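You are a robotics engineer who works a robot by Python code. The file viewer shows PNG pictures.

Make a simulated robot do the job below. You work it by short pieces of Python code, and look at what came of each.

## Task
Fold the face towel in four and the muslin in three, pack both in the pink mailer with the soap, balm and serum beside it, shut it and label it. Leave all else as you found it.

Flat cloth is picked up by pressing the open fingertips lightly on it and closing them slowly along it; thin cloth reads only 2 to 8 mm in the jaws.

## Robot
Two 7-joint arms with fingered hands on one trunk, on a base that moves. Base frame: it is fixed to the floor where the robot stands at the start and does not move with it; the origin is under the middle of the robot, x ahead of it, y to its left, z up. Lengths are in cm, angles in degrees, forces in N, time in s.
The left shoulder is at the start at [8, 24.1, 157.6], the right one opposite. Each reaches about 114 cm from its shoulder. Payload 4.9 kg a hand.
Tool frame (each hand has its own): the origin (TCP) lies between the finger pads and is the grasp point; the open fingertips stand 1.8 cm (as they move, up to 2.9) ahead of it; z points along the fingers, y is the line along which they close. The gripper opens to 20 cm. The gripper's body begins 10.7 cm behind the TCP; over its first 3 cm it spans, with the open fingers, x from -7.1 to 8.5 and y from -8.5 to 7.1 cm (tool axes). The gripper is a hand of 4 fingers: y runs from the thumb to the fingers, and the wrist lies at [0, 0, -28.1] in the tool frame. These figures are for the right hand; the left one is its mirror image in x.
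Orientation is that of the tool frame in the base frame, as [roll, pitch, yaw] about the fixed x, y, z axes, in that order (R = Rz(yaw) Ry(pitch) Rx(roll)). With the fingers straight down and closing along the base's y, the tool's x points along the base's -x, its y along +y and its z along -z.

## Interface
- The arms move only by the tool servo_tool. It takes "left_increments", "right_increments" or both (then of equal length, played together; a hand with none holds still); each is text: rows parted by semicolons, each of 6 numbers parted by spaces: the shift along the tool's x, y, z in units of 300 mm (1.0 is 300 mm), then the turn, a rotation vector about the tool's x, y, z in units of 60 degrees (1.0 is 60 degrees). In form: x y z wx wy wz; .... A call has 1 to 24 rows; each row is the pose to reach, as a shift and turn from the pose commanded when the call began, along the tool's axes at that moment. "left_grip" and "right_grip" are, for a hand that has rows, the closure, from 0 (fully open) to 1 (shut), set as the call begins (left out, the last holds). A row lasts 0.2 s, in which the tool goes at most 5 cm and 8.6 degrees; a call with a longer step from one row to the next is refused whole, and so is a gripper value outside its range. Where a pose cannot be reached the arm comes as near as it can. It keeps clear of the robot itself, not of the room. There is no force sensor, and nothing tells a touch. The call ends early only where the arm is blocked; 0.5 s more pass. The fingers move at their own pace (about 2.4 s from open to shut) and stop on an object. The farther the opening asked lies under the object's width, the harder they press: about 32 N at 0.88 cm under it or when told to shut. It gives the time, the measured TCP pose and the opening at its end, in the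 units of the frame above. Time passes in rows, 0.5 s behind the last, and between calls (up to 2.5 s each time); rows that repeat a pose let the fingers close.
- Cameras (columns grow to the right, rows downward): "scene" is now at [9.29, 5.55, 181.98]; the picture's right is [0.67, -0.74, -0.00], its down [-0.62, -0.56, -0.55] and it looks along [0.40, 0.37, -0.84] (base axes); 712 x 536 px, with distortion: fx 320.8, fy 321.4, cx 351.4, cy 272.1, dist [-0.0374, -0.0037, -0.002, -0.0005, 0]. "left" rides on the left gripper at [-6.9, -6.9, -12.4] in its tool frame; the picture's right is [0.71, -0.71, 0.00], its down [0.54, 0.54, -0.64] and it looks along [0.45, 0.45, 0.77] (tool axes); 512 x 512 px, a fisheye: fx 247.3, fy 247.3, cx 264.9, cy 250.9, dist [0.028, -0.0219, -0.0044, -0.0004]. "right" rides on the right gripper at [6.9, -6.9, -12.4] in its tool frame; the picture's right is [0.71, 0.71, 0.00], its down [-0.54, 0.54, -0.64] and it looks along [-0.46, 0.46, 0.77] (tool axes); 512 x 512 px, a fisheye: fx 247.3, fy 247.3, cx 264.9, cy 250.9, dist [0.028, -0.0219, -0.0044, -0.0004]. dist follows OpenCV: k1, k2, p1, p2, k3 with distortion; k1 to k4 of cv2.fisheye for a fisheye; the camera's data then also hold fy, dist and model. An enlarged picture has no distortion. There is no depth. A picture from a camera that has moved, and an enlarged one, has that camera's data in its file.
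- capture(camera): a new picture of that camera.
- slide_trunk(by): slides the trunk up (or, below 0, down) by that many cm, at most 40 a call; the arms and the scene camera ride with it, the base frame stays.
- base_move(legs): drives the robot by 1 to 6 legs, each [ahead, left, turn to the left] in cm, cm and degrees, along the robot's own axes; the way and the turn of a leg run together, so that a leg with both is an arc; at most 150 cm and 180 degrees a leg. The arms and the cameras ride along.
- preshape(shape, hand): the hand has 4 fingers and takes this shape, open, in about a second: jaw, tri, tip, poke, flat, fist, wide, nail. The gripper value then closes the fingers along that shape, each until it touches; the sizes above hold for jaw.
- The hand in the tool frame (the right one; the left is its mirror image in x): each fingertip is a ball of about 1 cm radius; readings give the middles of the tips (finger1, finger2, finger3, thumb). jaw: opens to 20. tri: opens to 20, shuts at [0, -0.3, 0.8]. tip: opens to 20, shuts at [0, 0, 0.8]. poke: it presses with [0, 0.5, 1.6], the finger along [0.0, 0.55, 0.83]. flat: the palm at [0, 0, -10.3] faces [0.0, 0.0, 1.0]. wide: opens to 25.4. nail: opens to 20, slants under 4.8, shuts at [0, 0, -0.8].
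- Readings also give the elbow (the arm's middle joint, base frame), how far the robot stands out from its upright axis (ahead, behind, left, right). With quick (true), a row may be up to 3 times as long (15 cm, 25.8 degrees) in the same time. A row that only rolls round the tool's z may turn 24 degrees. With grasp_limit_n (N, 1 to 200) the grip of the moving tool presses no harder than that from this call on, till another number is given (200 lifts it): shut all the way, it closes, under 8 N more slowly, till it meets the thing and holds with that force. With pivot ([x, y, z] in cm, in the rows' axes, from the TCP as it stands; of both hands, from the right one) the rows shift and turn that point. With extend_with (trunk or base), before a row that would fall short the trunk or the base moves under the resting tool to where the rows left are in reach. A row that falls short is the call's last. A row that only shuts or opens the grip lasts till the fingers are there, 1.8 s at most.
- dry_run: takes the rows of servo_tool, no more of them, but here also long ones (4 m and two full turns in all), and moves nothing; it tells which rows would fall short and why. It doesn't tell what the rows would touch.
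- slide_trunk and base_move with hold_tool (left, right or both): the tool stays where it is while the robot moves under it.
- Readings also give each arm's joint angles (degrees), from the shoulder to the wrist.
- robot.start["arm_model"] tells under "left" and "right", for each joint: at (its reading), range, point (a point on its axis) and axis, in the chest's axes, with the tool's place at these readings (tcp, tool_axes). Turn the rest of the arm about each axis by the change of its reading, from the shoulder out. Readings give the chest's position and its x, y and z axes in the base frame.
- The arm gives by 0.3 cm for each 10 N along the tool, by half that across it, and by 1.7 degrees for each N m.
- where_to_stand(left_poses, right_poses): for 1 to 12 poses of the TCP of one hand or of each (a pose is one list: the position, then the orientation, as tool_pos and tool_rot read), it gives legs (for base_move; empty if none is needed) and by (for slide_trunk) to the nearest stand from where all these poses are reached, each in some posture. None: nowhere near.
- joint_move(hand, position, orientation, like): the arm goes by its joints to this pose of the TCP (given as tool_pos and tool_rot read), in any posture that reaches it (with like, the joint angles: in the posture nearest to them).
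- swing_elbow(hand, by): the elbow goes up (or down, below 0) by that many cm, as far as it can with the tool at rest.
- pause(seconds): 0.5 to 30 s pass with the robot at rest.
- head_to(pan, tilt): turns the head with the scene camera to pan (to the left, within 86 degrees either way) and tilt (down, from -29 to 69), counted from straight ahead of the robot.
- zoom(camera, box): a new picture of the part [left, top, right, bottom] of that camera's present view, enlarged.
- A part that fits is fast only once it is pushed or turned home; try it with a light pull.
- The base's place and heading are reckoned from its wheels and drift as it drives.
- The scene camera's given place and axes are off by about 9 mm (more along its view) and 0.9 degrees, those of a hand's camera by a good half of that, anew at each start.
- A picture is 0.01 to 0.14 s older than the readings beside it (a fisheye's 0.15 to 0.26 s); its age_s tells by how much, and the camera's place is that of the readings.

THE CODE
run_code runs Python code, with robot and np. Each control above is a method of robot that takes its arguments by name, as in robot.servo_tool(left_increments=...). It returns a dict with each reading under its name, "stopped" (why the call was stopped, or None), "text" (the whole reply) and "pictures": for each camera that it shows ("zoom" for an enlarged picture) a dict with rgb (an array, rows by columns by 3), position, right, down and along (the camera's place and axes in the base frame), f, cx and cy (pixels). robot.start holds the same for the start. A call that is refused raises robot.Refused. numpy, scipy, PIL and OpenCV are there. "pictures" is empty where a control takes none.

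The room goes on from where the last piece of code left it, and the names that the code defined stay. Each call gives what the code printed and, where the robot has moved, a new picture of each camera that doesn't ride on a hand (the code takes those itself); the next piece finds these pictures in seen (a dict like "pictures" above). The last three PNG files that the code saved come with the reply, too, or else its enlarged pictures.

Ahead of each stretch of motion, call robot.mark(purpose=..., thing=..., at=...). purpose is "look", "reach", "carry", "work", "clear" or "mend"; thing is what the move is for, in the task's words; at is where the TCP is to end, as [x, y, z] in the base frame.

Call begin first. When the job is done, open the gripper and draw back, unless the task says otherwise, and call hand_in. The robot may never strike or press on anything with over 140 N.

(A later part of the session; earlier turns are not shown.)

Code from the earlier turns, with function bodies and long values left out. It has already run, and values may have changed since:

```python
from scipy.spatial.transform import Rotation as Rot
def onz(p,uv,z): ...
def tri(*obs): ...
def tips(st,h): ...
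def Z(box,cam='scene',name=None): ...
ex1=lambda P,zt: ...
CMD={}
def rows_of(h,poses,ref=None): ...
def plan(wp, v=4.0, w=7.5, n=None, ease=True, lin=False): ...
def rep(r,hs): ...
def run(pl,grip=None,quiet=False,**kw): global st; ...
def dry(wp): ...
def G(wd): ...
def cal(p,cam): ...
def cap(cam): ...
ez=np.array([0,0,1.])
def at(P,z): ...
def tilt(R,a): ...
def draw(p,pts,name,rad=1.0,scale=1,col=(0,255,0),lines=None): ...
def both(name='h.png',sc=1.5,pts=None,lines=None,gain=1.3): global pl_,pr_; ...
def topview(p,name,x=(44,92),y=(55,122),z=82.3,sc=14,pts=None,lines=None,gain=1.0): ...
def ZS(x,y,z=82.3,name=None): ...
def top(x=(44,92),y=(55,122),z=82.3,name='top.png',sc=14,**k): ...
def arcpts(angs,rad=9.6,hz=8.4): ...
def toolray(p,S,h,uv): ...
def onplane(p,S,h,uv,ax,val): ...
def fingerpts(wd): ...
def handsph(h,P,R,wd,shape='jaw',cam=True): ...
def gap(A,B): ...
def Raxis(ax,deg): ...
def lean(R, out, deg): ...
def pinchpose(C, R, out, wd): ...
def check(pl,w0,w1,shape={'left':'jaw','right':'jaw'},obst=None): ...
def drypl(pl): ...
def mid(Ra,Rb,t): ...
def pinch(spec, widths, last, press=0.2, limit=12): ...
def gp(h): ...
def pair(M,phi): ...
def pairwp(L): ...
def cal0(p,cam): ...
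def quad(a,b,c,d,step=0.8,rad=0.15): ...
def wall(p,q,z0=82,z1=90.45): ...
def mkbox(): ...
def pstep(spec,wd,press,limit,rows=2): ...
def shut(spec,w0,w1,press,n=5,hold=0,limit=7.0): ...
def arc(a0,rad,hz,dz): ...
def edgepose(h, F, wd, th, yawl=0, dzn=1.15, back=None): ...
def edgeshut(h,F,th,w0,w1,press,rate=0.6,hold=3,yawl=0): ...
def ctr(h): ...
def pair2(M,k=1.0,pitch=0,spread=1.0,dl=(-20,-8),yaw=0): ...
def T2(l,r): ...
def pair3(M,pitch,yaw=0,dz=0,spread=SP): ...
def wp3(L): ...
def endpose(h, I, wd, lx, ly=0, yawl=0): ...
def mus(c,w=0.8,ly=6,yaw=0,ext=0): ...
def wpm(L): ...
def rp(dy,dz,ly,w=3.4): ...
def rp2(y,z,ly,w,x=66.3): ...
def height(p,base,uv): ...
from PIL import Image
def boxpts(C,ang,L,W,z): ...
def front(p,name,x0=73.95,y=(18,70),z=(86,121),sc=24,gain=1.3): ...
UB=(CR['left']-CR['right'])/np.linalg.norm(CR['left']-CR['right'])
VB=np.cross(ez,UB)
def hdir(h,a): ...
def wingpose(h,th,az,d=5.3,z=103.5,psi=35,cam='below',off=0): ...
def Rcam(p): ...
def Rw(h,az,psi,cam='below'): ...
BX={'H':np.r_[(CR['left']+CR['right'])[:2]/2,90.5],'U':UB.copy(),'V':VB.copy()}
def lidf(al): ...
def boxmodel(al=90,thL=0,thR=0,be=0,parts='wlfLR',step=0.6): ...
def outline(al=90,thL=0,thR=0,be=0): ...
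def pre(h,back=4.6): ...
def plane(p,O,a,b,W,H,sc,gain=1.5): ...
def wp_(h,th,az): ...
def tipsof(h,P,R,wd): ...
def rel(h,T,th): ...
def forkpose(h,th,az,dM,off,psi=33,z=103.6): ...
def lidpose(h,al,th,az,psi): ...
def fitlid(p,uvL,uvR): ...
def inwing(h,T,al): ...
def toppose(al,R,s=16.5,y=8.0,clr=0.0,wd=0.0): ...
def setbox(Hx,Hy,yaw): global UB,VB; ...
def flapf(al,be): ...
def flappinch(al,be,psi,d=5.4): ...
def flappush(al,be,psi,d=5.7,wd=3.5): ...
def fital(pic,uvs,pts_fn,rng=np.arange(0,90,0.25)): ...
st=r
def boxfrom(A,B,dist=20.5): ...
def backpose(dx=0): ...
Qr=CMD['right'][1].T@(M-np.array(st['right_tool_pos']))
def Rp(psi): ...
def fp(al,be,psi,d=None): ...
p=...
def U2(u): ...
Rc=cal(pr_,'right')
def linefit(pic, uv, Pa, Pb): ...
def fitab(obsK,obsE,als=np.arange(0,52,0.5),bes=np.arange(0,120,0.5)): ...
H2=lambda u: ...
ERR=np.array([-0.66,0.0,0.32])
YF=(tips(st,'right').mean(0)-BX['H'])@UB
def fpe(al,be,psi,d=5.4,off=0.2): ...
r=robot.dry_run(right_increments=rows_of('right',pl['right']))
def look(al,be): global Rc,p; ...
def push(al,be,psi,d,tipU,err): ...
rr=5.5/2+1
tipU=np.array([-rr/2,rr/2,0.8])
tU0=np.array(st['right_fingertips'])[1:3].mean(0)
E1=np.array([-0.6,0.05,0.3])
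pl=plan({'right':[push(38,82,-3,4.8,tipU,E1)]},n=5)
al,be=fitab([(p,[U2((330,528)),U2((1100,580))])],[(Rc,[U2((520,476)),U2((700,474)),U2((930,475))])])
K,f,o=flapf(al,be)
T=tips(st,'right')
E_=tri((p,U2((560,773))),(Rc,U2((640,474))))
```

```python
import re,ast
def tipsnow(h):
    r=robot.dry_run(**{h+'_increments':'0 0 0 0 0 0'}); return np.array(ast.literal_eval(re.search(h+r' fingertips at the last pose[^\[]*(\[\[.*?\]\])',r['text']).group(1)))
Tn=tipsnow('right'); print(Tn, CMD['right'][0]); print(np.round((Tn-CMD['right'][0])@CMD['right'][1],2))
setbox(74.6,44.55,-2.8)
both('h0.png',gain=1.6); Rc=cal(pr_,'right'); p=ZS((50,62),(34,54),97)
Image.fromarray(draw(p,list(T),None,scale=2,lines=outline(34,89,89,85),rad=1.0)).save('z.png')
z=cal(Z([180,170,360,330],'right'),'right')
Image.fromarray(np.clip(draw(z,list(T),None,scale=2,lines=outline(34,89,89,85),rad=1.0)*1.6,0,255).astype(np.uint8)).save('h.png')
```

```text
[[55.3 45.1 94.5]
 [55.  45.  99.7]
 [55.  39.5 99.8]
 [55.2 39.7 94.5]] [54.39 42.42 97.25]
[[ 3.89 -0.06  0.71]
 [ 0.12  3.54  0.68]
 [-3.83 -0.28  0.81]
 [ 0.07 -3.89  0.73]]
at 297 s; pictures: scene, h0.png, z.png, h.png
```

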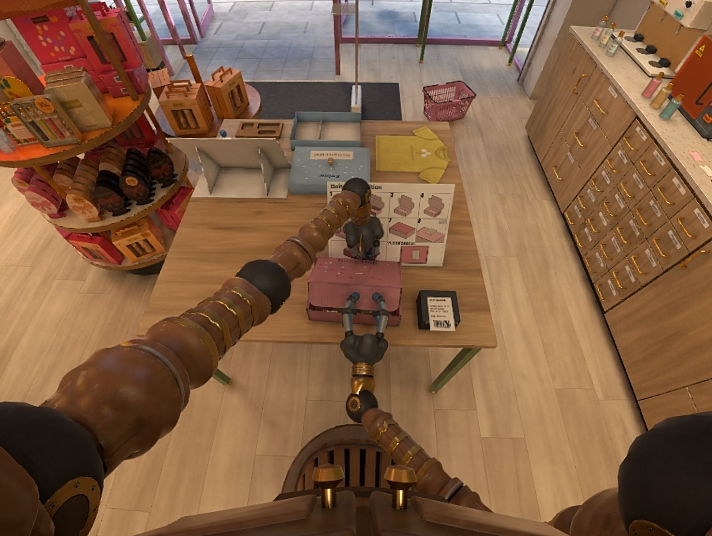

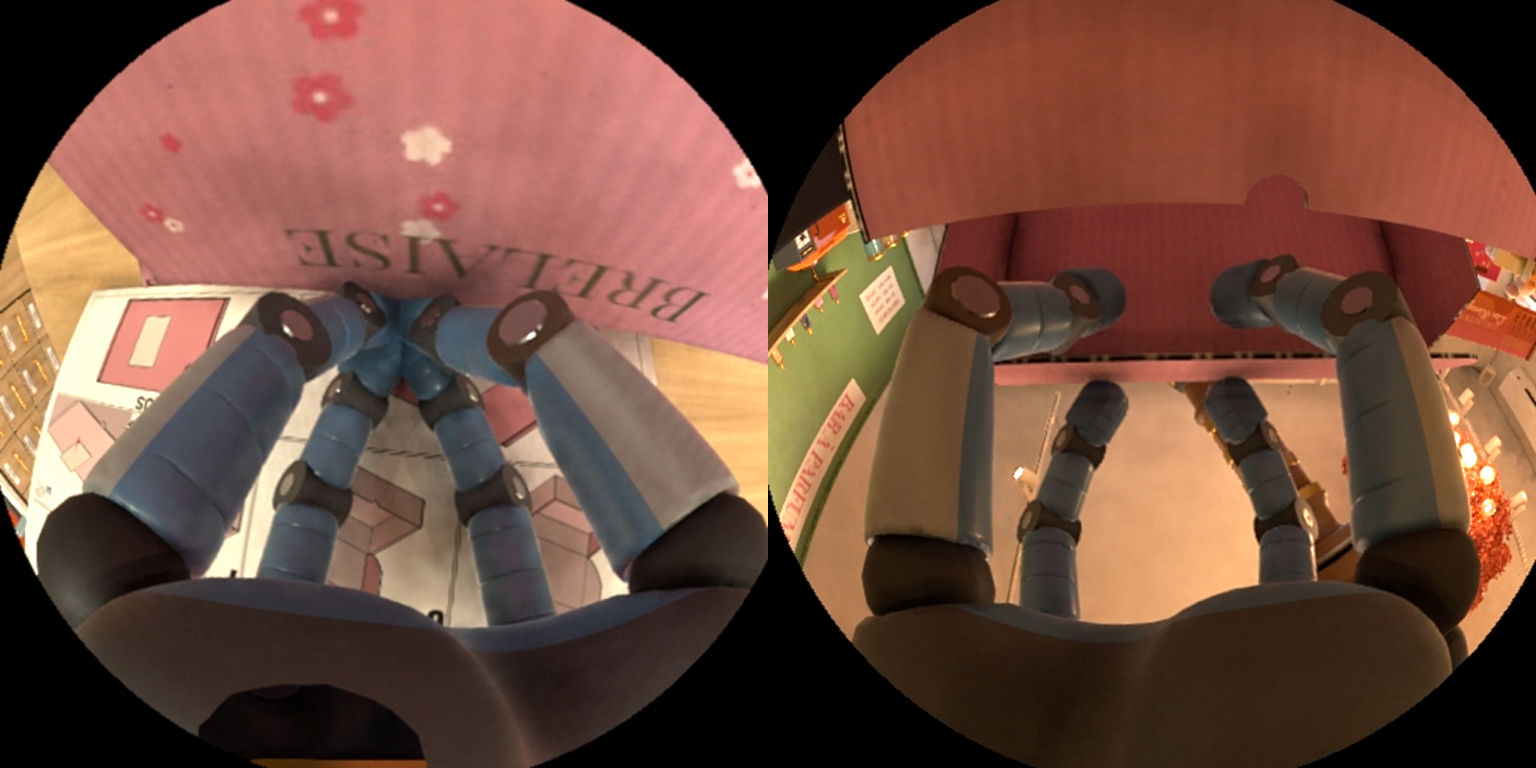

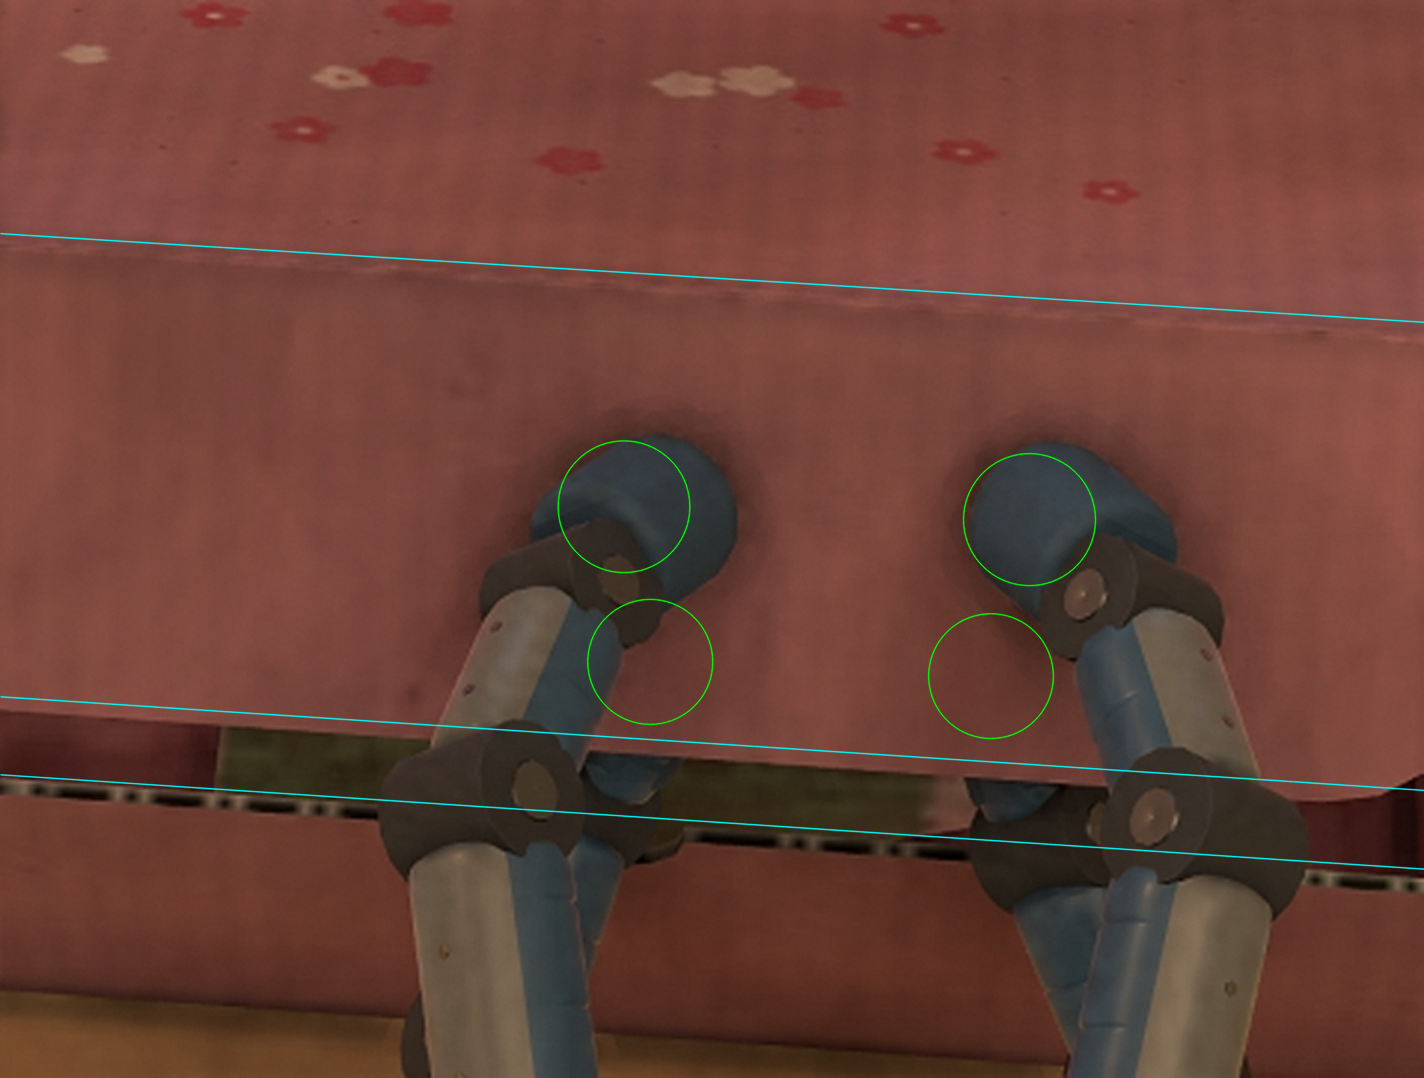

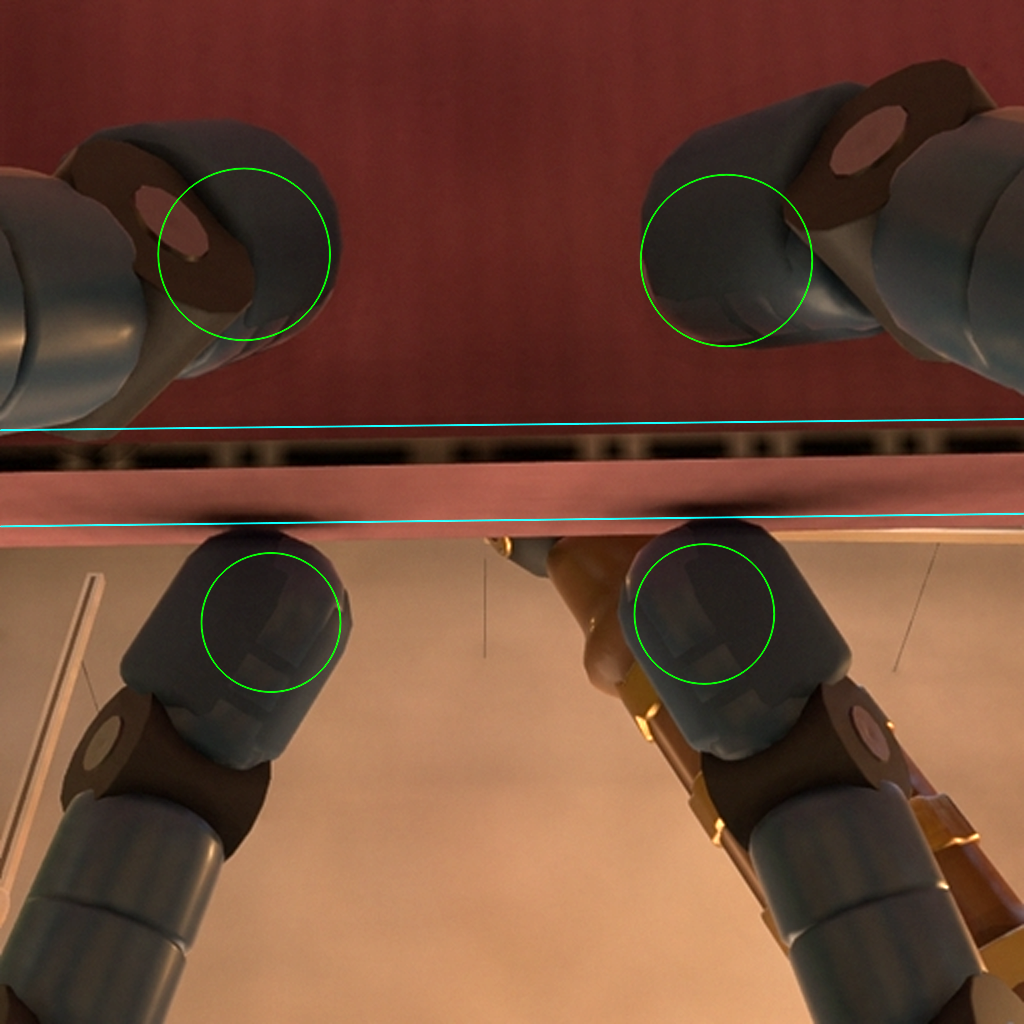

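```python
def tcpnow(h):
    pic=cap(h); sx=1 if h=='right' else -1
    Rc_=np.array([[0.7071,0.7071*sx,0],[-0.5417*sx,0.5417,-0.6428],[-0.4545*sx,0.4545,0.766]])
    R=Rcam(pic).T@Rc_
    return np.array(pic['position'])-R@np.array([6.9*sx,-6.9,-12.4]),R
for h in ('left','right'):
    P,R=tcpnow(h); print(h,P,P-CMD[h][0],np.degrees(Rot.from_matrix(R@CMD[h][1].T).as_rotvec()),st[h+'_tool_pos'])
setbox(74.45,44.58,-2.75)
```

```text
left [76.43 41.49 90.28] [0.4  0.04 0.08] [-0.26 -0.14  0.08] [76.43, 41.55, 90.2]
right [53.96 42.55 97.34] [-0.42  0.13  0.09] [-0.09 -0.67 -0.18] [53.99, 42.47, 97.39]
at 297 s; pictures: none, as the robot has not moved
```

```python
rr=7.6/2+1; tipU=np.array([-rr/2,rr/2,0.8]); E1=np.array([-0.42,0.1,0.1])
tU0=np.array([-1.87,1.87,0.8]); Ucmd=CMD['right'][0]+CMD['right'][1]@tU0; print(Ucmd)
R1=Rp(3); up=-(R1[:,0]-R1[:,1])/2**.5
P1=Ucmd-R1@tipU-0.3*up
pl=plan({'right':[(P1,R1)]},n=2,ease=False)
print(gap(handsph('right',P1+E1,R1,7.6),boxmodel(34,parts='w')),P1-CMD['right'][0])
robot.mark(purpose='work',thing='mailer front flap',at=[float(x) for x in P1])
run(pl,grip={'right':G(7.6)}); print(st['right_fingertips'])
```

```text
[55.05 42.41 99.94]
0.9161469990019552 [-0.33  0.01 -0.96]
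right [53.7  42.5  96.32] [93.4, 45.0, 91.1] err [-0.35  0.07  0.03] rot err [-0.14 -0.59 -0.  ] w 7.7 q [-19.1, -19.8, -20.1, 90.6, -113.0, -44.1, 68.7]
[[4.81, -0.01, 0.69], [-0.04, 4.74, 0.72], [-4.81, 0.17, 0.73], [0.02, -4.72, 0.88]]
at 298 s; pictures: scene
```

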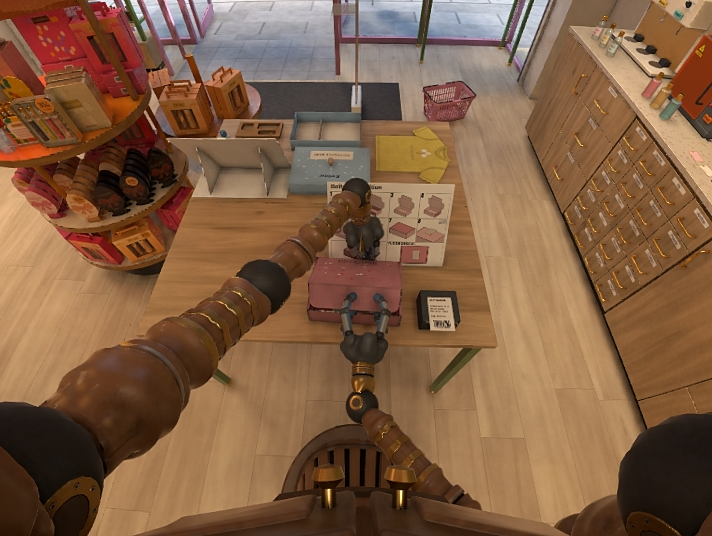

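```python
def state(al,be):
    global p,Rc,T
    Tn=tipsnow('right'); P,R=tcpnow('right'); Tl=(Tn-CMD['right'][0])@CMD['right'][1]; T=P+Tl@R.T
    print('tool tips',np.round(Tl,1).tolist(),'err',P-CMD['right'][0],'left err',tcpnow('left')[0]-CMD['left'][0])
    K,f,o=flapf(al,be); print('tips (along,out)',np.round([[(t-K)@f,(t-K)@o] for t in T],2).tolist(),np.round(T,2).tolist())
    Rc=cal(cap('right'),'right'); p=ZS((48,78),(24,66),96)
    Image.fromarray(draw(p,[],None,scale=2,lines=outline(al,89,89,be))).save('z.png')
    Image.fromarray(np.clip(draw(Rc,[],None,scale=2,lines=outline(al,89,89,be))*1.6,0,255).astype(np.uint8)).save('h.png')
state(34,86)
```

```text
tool tips [[4.8, -0.1, 0.8], [-0.0, 4.7, 0.7], [-4.8, 0.1, 0.6], [0.1, -4.8, 0.7]] err [-0.32  0.19  0.11] left err [0.36 0.03 0.07]
tips (along,out) [[9.11, -2.72], [3.61, 1.28], [3.44, 1.26], [9.02, -2.82]] [[54.41, 45.98, 92.91], [54.64, 45.9, 99.71], [54.44, 39.3, 99.82], [54.22, 39.28, 92.92]]
at 298 s; pictures: scene, z.png, h.png
```

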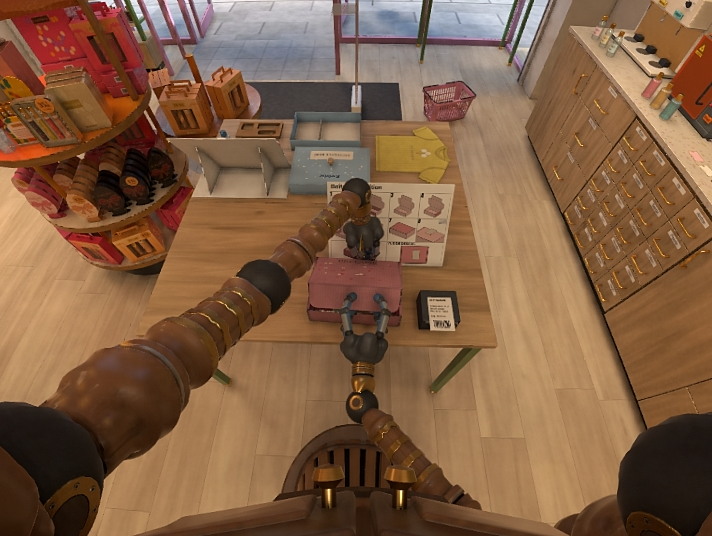

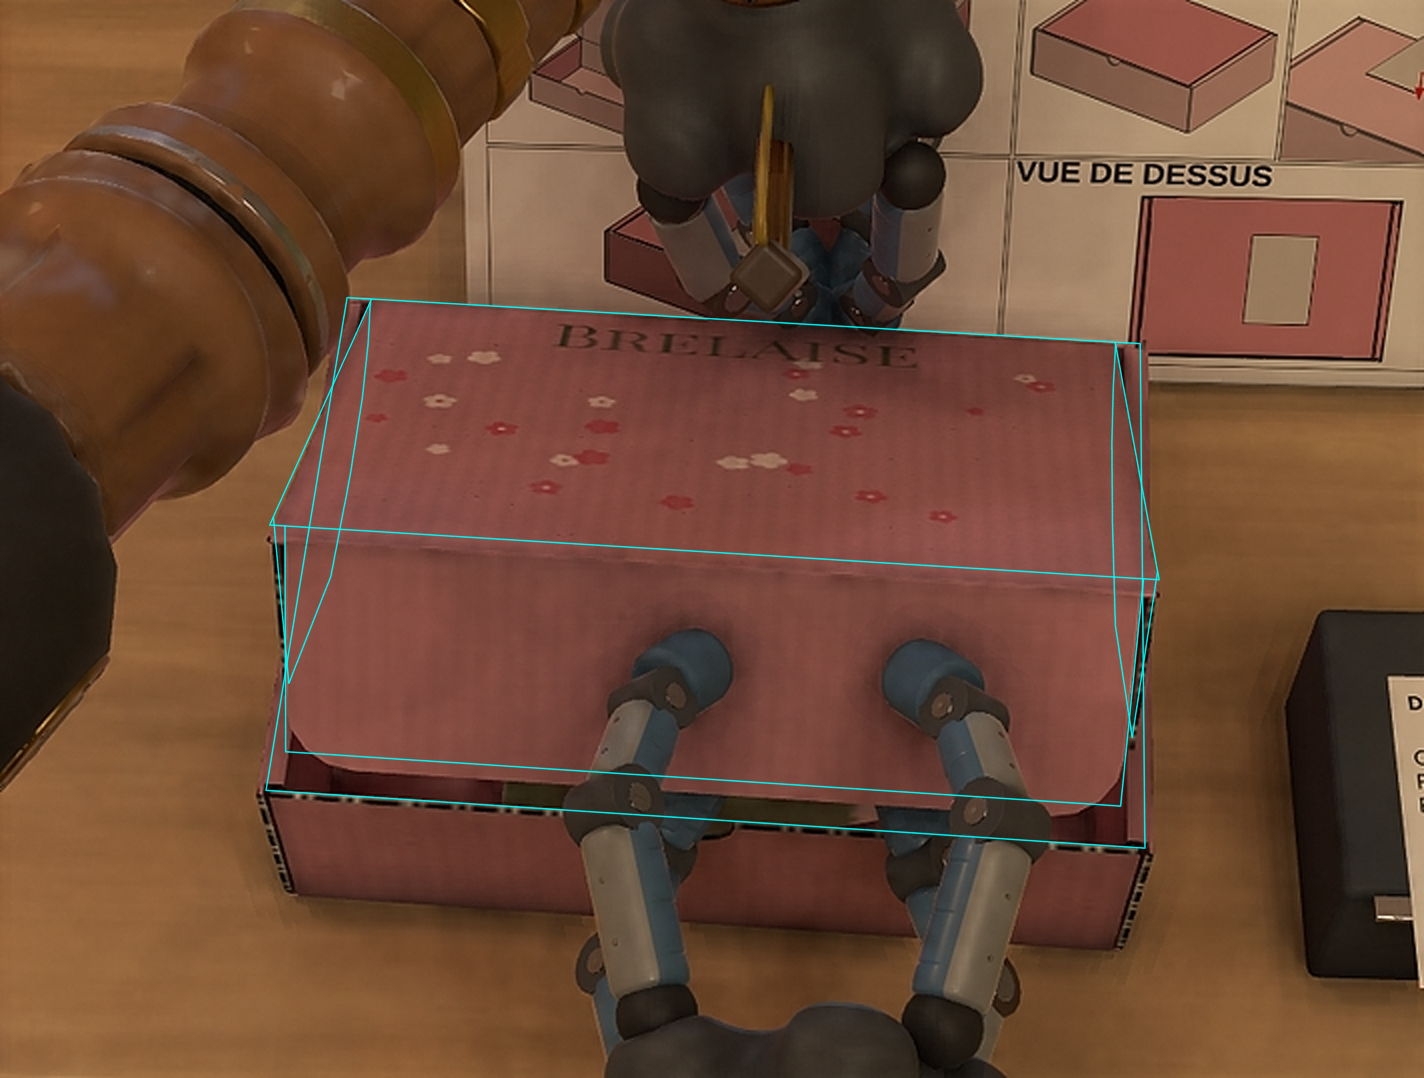

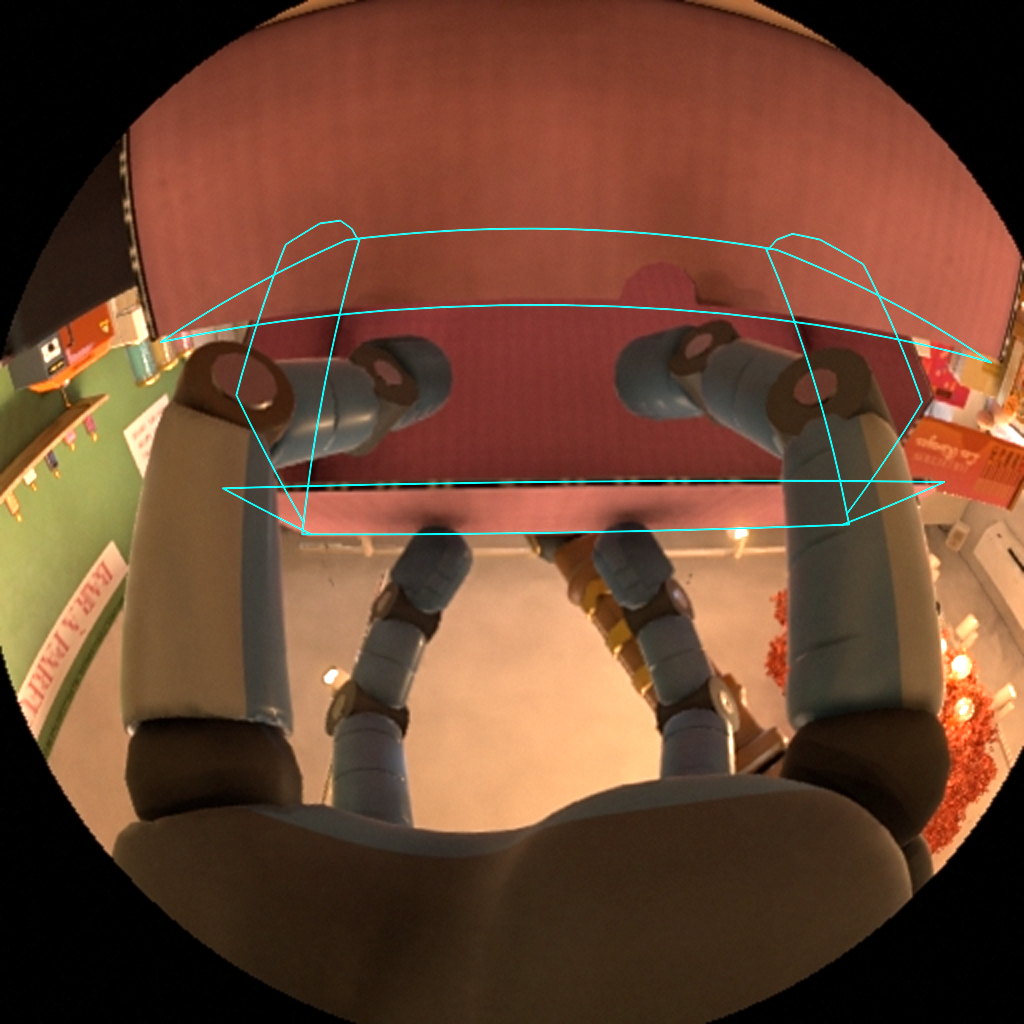

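```python
setbox(74.42,44.55,-2.65)
al,be=fitab([(p,[U2((300,541)),U2((1120,592))])],[(Rc,[U2((450,487)),U2((700,483))])],als=np.arange(0,50,0.25)); print(al,be)
K,f,o=flapf(al,be); Um=T[1:3].mean(0); d0=(Um-K)@f; o0=(Um-K)@o; YF=(Um-K)@UB; print(d0,o0,YF)
tipU=np.array([-2.4,2.4,0.68])
def push(al,be,psi,err,d=None):
    K,f,o=flapf(al,be); R=Rp(psi); ph=psi-(al-be)
    d=d or d0-1.15*np.radians(ph-PH0); return (K+d*f+o0*o+YF*UB-R@tipU-np.array(err),R)
PH0=3-(al-be); print(push(al,be,3,[-0.32,0.15,0.11])[0]-CMD['right'][0])
seq=[(32.7,87,9,[-0.38,0.1,0.1]),(32.3,92,15,[-0.48,0.1,0.1]),(31.5,98,19,[-0.6,0.1,0.1]),(30,103,20,[-0.7,0.1,0.1])]
for a,b,s,e_ in seq:
    P,R=push(a,b,s,e_); TT=tipsof('right',P+e_,R,7.6); K,f,o=flapf(a,b)
    print(a,b,np.round(P,2),np.round([[(t-K)@f,(t-K)@o] for t in TT[:2]],2).tolist(),'wall',round(gap(handsph('right',P+e_,R,7.6),boxmodel(a,parts='w')),2),np.round(K+7.8*f,1))
pl=plan({'right':[push(*s) for s in seq]},n=8)
robot.mark(purpose='work',thing='mailer front flap',at=[float(x) for x in pl['right'][-1][0]])
run(pl); state(30,103)
```

```text
32.75 84.0
3.0907969286142074 1.2470972614807387 -2.8668400987502545
[-0.05  0.04  0.01]
32.7 87 [53.9  42.53 96.4 ] [[8.96, -1.84], [2.89, 1.21]] wall 1.17 [53.  45.5 95. ]
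32.3 92 [53.88 42.54 96.38] [[9.22, -0.58], [2.67, 1.21]] wall 1.21 [53.6 45.5 94.5]
31.5 98 [53.94 42.54 96.18] [[9.23, 0.67], [2.46, 1.21]] wall 1.13 [54.2 45.5 93.9]
30 103 [53.98 42.54 95.67] [[9.09, 1.56], [2.32, 1.21]] wall 0.74 [54.8 45.5 93.1]
right [53.38 42.52 95.84] [115.6, 42.1, 106.3] err [-0.6  -0.02  0.17] rot err [-0.55 -1.28 -0.11] w 7.59 q [-8.0, -23.5, -26.0, 102.6, -80.4, -36.0, 33.8]
tool tips [[4.9, -0.0, 0.8], [-0.0, 4.7, 0.7], [-4.7, -0.3, 0.8], [0.0, -4.8, 0.7]] err [-0.56  0.15  0.13] left err [0.34 0.03 0.07]
tips (along,out) [[9.08, 1.38], [2.28, 1.2], [2.49, 1.04], [9.0, 1.31]] [[53.13, 46.12, 92.29], [55.28, 45.97, 98.74], [55.07, 39.17, 98.5], [52.91, 39.32, 92.35]]
at 300 s; pictures: scene, z.png, h.png
```

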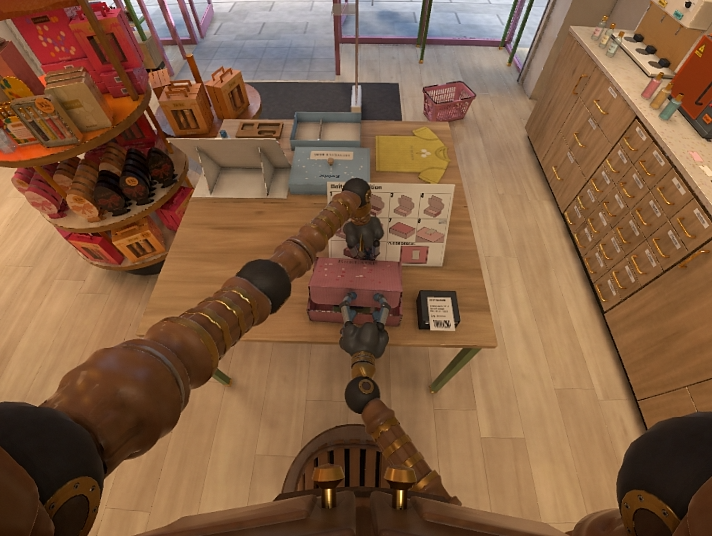

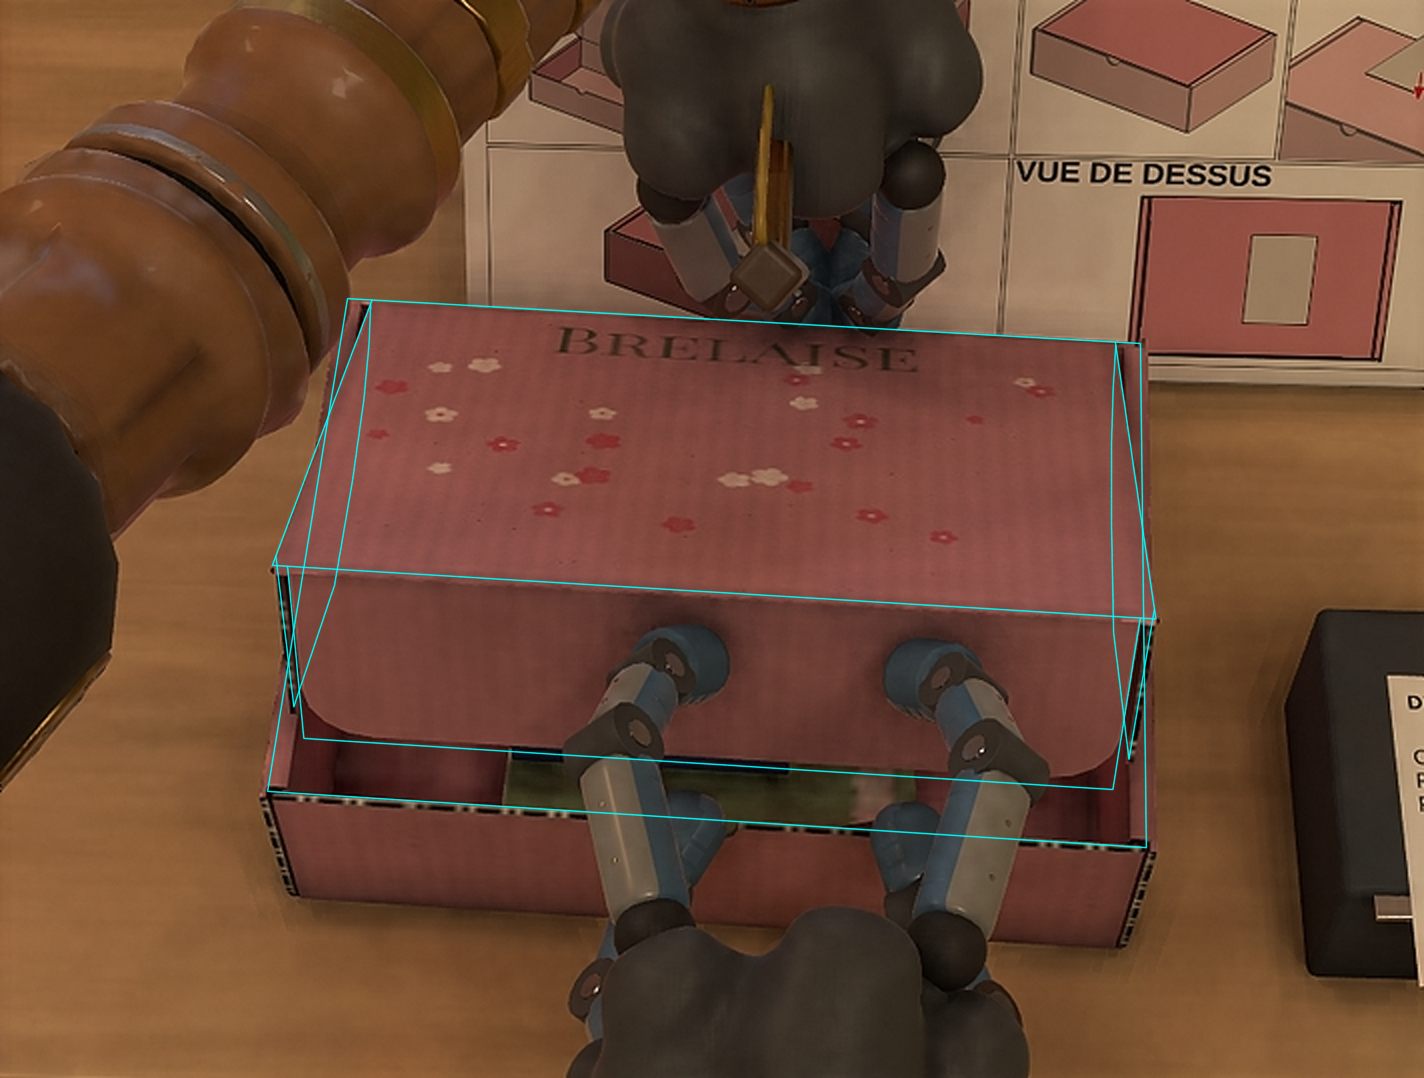

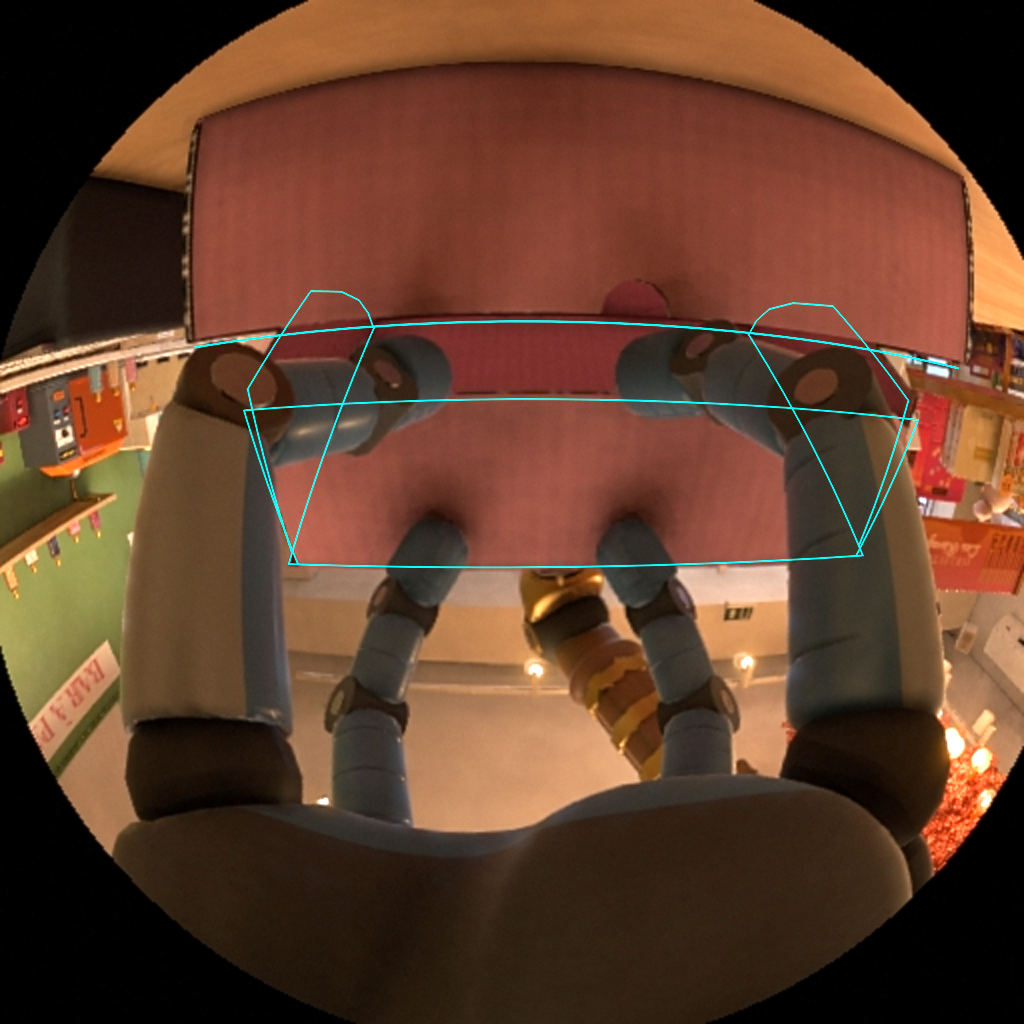

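```python
e_=[-0.6,0.1,0.13]
print(push(30,105,20,e_)[0]-CMD['right'][0])
seq=[(28,104.5,24,e_),(25,104.5,25,e_),(22,104.5,25,e_),(19,103,25,e_)]
for a,b,s,e_ in seq:
    P,R=push(a,b,s,e_); K,f,o=flapf(a,b)
    print(a,b,np.round(P,2),'wall',round(gap(handsph('right',P+e_,Raxis(UB,-1.2)@R,7.6),boxmodel(a,parts='w')),2),np.round(K+7.8*f,2),round(((K+7.8*f)-BX['H'])@VB,2))
pl=plan({'right':[push(*s) for s in seq]},n=7)
robot.mark(purpose='work',thing='mailer lid',at=[float(x) for x in pl['right'][-1][0]])
run(pl); state(19,103)
```

```text
[-0.02 -0.   -0.06]
28 104.5 [53.49 42.56 95.2 ] wall 0.79 [54.92 45.45 92.38] 19.52
25 104.5 [53.08 42.58 94.28] wall 0.84 [54.85 45.46 91.35] 19.59
22 104.5 [52.77 42.59 93.3 ] wall 1.11 [54.83 45.46 90.33] 19.61
19 103 [52.45 42.61 92.31] wall 1.43 [54.67 45.46 89.32] 19.77
right [52.14 42.52 92.35] [122.9, 39.6, 110.7] err [-0.31 -0.09  0.04] rot err [-0.19 -0.25 -0.46] w 7.56 q [-7.3, -23.5, -26.4, 101.3, -72.3, -36.9, 28.3]
tool tips [[4.8, -0.1, 0.7], [0.1, 4.7, 0.7], [-4.8, -0.2, 0.8], [0.1, -4.8, 0.8]] err [-0.12 -0.08 -0.08] left err [ 0.35 -0.01  0.01]
tips (along,out) [[8.63, 3.0], [2.25, 0.79], [2.31, 0.6], [8.7, 2.82]] [[51.62, 45.91, 88.81], [54.48, 45.81, 94.92], [54.34, 38.91, 94.84], [51.48, 39.21, 88.72]]
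at 302 s; pictures: scene, z.png, h.png
```

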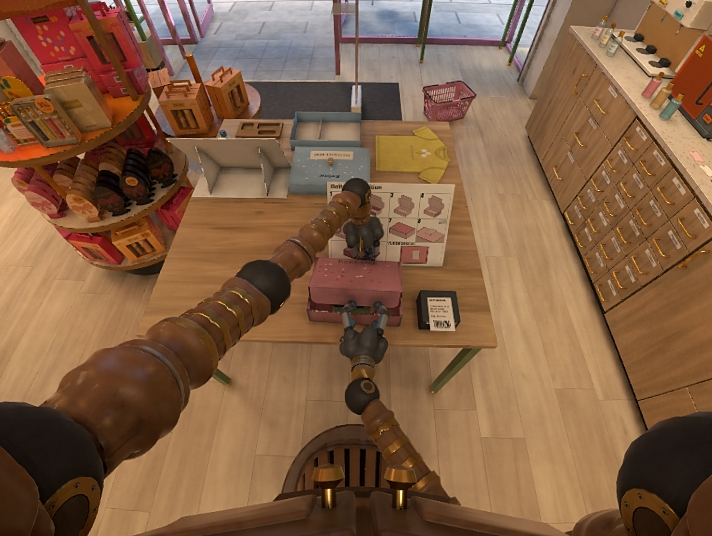

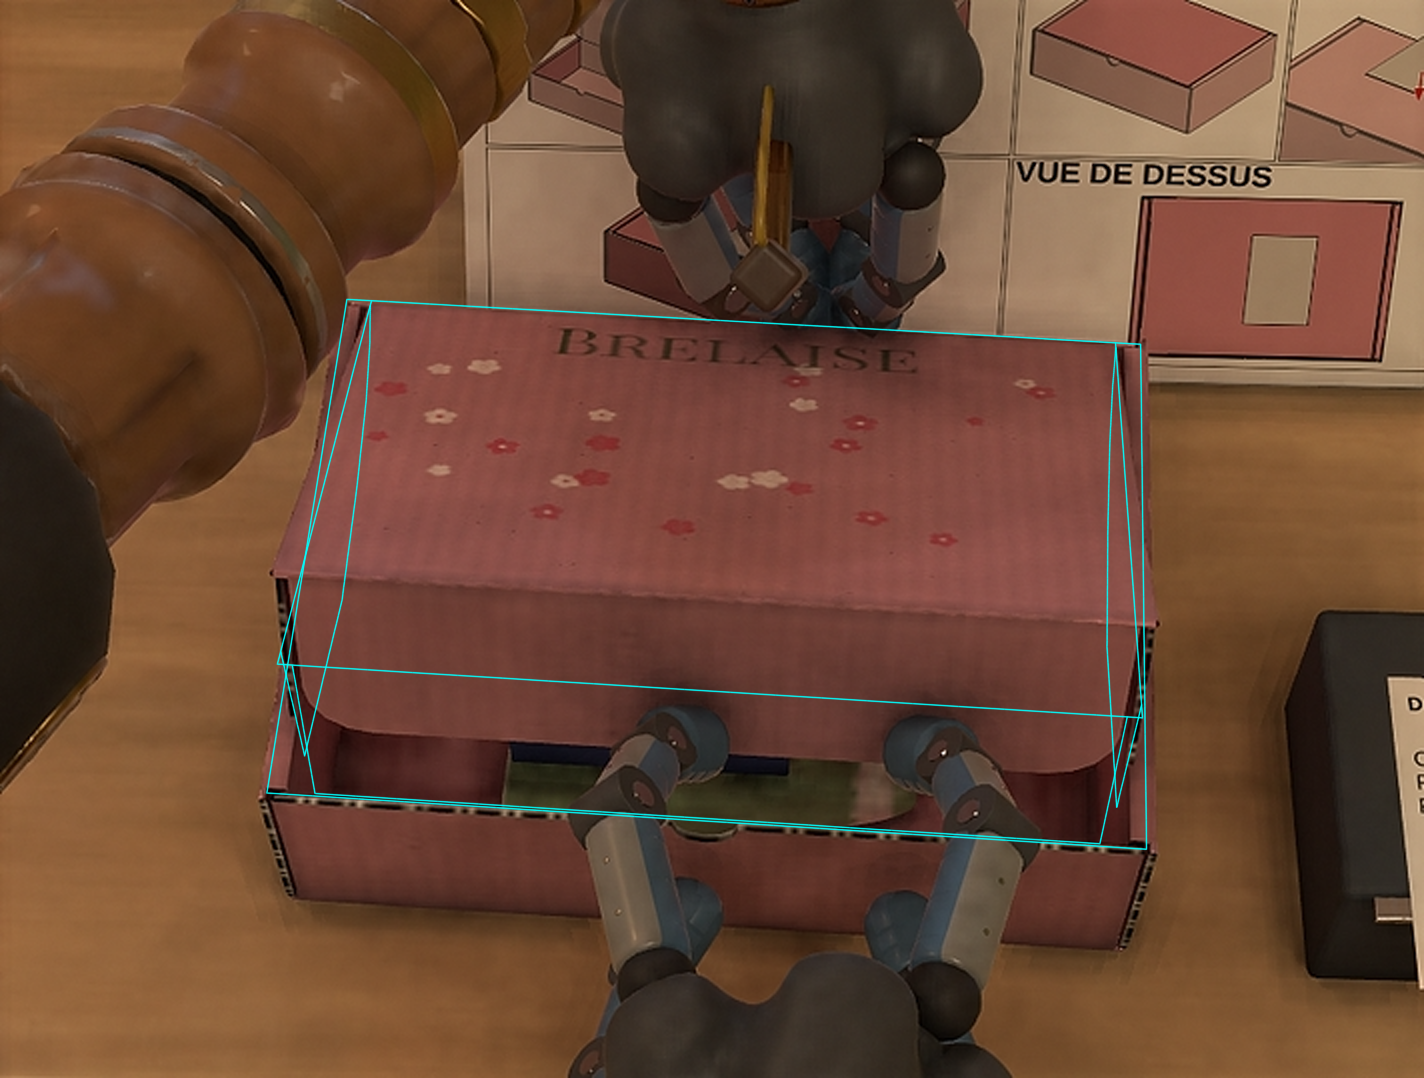

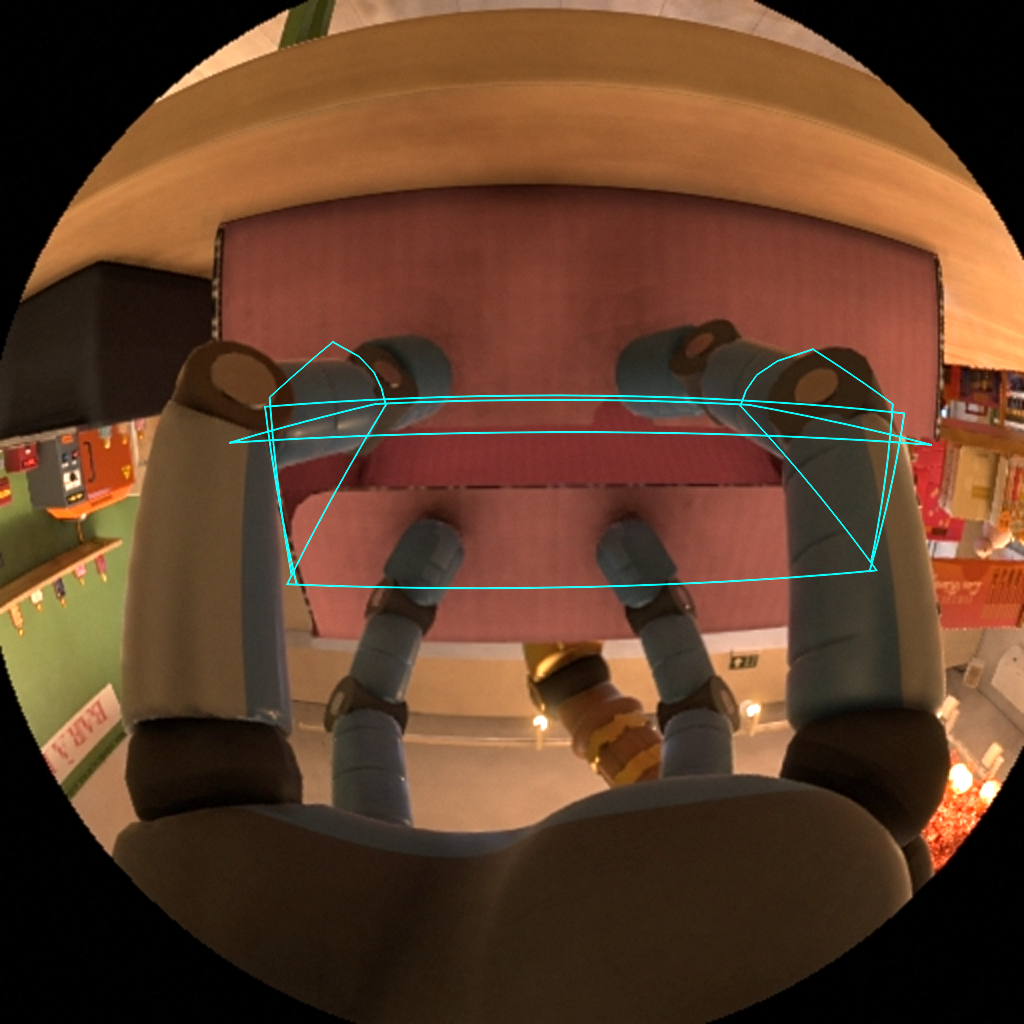

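```python
al,be=fitab([(p,[U2((300,576)),U2((1120,624))])],[(Rc,[U2((450,487)),U2((700,487))])],als=np.arange(0,50,0.25)); print(al,be)
K,f,o=flapf(al,be); print(np.round([[(t-K)@f,(t-K)@o] for t in T],2).tolist(),K+7.8*f)
PLn,RLn=tcpnow('left'); TLl=np.array(st['left_fingertips']); TF=(TLl[0]+TLl[3])/2
Fa=PLn+RLn@TF; H=BX['H']; print('front tips',Fa,(Fa-H)@VB,(Fa-H)[2],(Fa-H)@UB); YL=(Fa-H)@UB
RK0=CMD['left'][1]
def lp(v,z,tilt,err): 
    R=Raxis(UB,-tilt)@RK0; return (H+v*VB+z*ez+YL*UB-R@TF-np.array(err),R)
def ll(al,s,off,tilt,err=(0.12,0,-0.17)):
    a=np.radians(al); return lp(s*np.cos(a)-off*np.sin(a),s*np.sin(a)+off*np.cos(a),tilt,err)
print(np.round(-lp(0,0,10,0)[1][:,2],2), lp((Fa-H)@VB,(Fa-H)[2],0,[0.35,0,0.01])[0]-CMD['left'][0])
wp=[lp(-1.17,-0.45,5,[0.35,0,0.0]),lp(-0.82,0.45,9,[0.3,0,-0.05]),ll(al,0.2,0.88,9,(0.2,0,-0.12)),ll(al,2,0.85,7),ll(al,4.5,0.85,5)]
OBl=boxmodel(al,parts='l')
for P,R in wp:
    S=handsph('left',P+[0.2,0,0],R,0); print(np.round(P,2),'cam',round(gap(S[-3:],OBl),1),'knuckles',round(gap(S[[4,55]],OBl),1))
print(len(S),np.round(S[[4,21,38,55]],1))
```

```text
29.5 107.5
[[12.48, 2.86], [5.9, 1.33], [5.95, 1.14], [12.53, 2.67]] [55.37 45.43 92.79]
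front tips [75.77 41.19 89.36] -1.5013271556107857 -1.1939222471732762 -3.2950776870132206
[-0.12  0.15  0.98] [-0.   -0.02  0.  ]
[75.63 41.46 91.01] cam 5.0 knuckles 1.6
[75.26 41.47 91.99] cam 4.5 knuckles 1.8
[74.8  41.5  92.48] cam 4.7 knuckles 2.0
[73.33 41.57 93.37] cam 5.4 knuckles 2.3
[71.19 41.67 94.58] cam 5.9 knuckles 2.5
75 [[ 75.1  46.   99.5   1.6]
 [ 74.8  38.6 100.6   1.6]
 [ 67.3  38.9 100.3   1.6]
 [ 67.6  46.3  99.2   1.6]]
at 302 s; pictures: none, as the robot has not moved
```

```python
robot.mark(purpose='work',thing='mailer lid',at=[float(x) for x in wp[-1][0]])
run(plan({'left':wp},n=8)); print(st['left_fingertips']); state(29.5,107)
```

```text
left [71.53 41.81 94.6 ] [172.4, 3.7, 42.6] err [0.34 0.14 0.02] rot err [ 0.14 -0.46  0.03] w 0.01 q [3.5, 32.7, -40.5, 70.9, 25.8, -89.9, -12.7]
[[-0.92, 0.05, 1.05], [0.13, 1.13, 0.94], [0.93, -0.06, 0.88], [-0.1, -0.76, 0.86]]
tool tips [[4.8, -0.1, 0.7], [0.1, 4.7, 0.7], [-4.6, -0.1, 0.7], [0.1, -4.8, 0.8]] err [-0.16  0.04 -0.08] left err [0.23 0.1  0.12]
tips (along,out) [[12.51, 2.81], [5.93, 1.31], [6.0, 1.22], [12.56, 2.62]] [[51.57, 46.04, 88.81], [54.45, 45.93, 94.92], [54.21, 39.23, 94.83], [51.43, 39.34, 88.72]]
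at 304 s; pictures: scene, z.png, h.png
```

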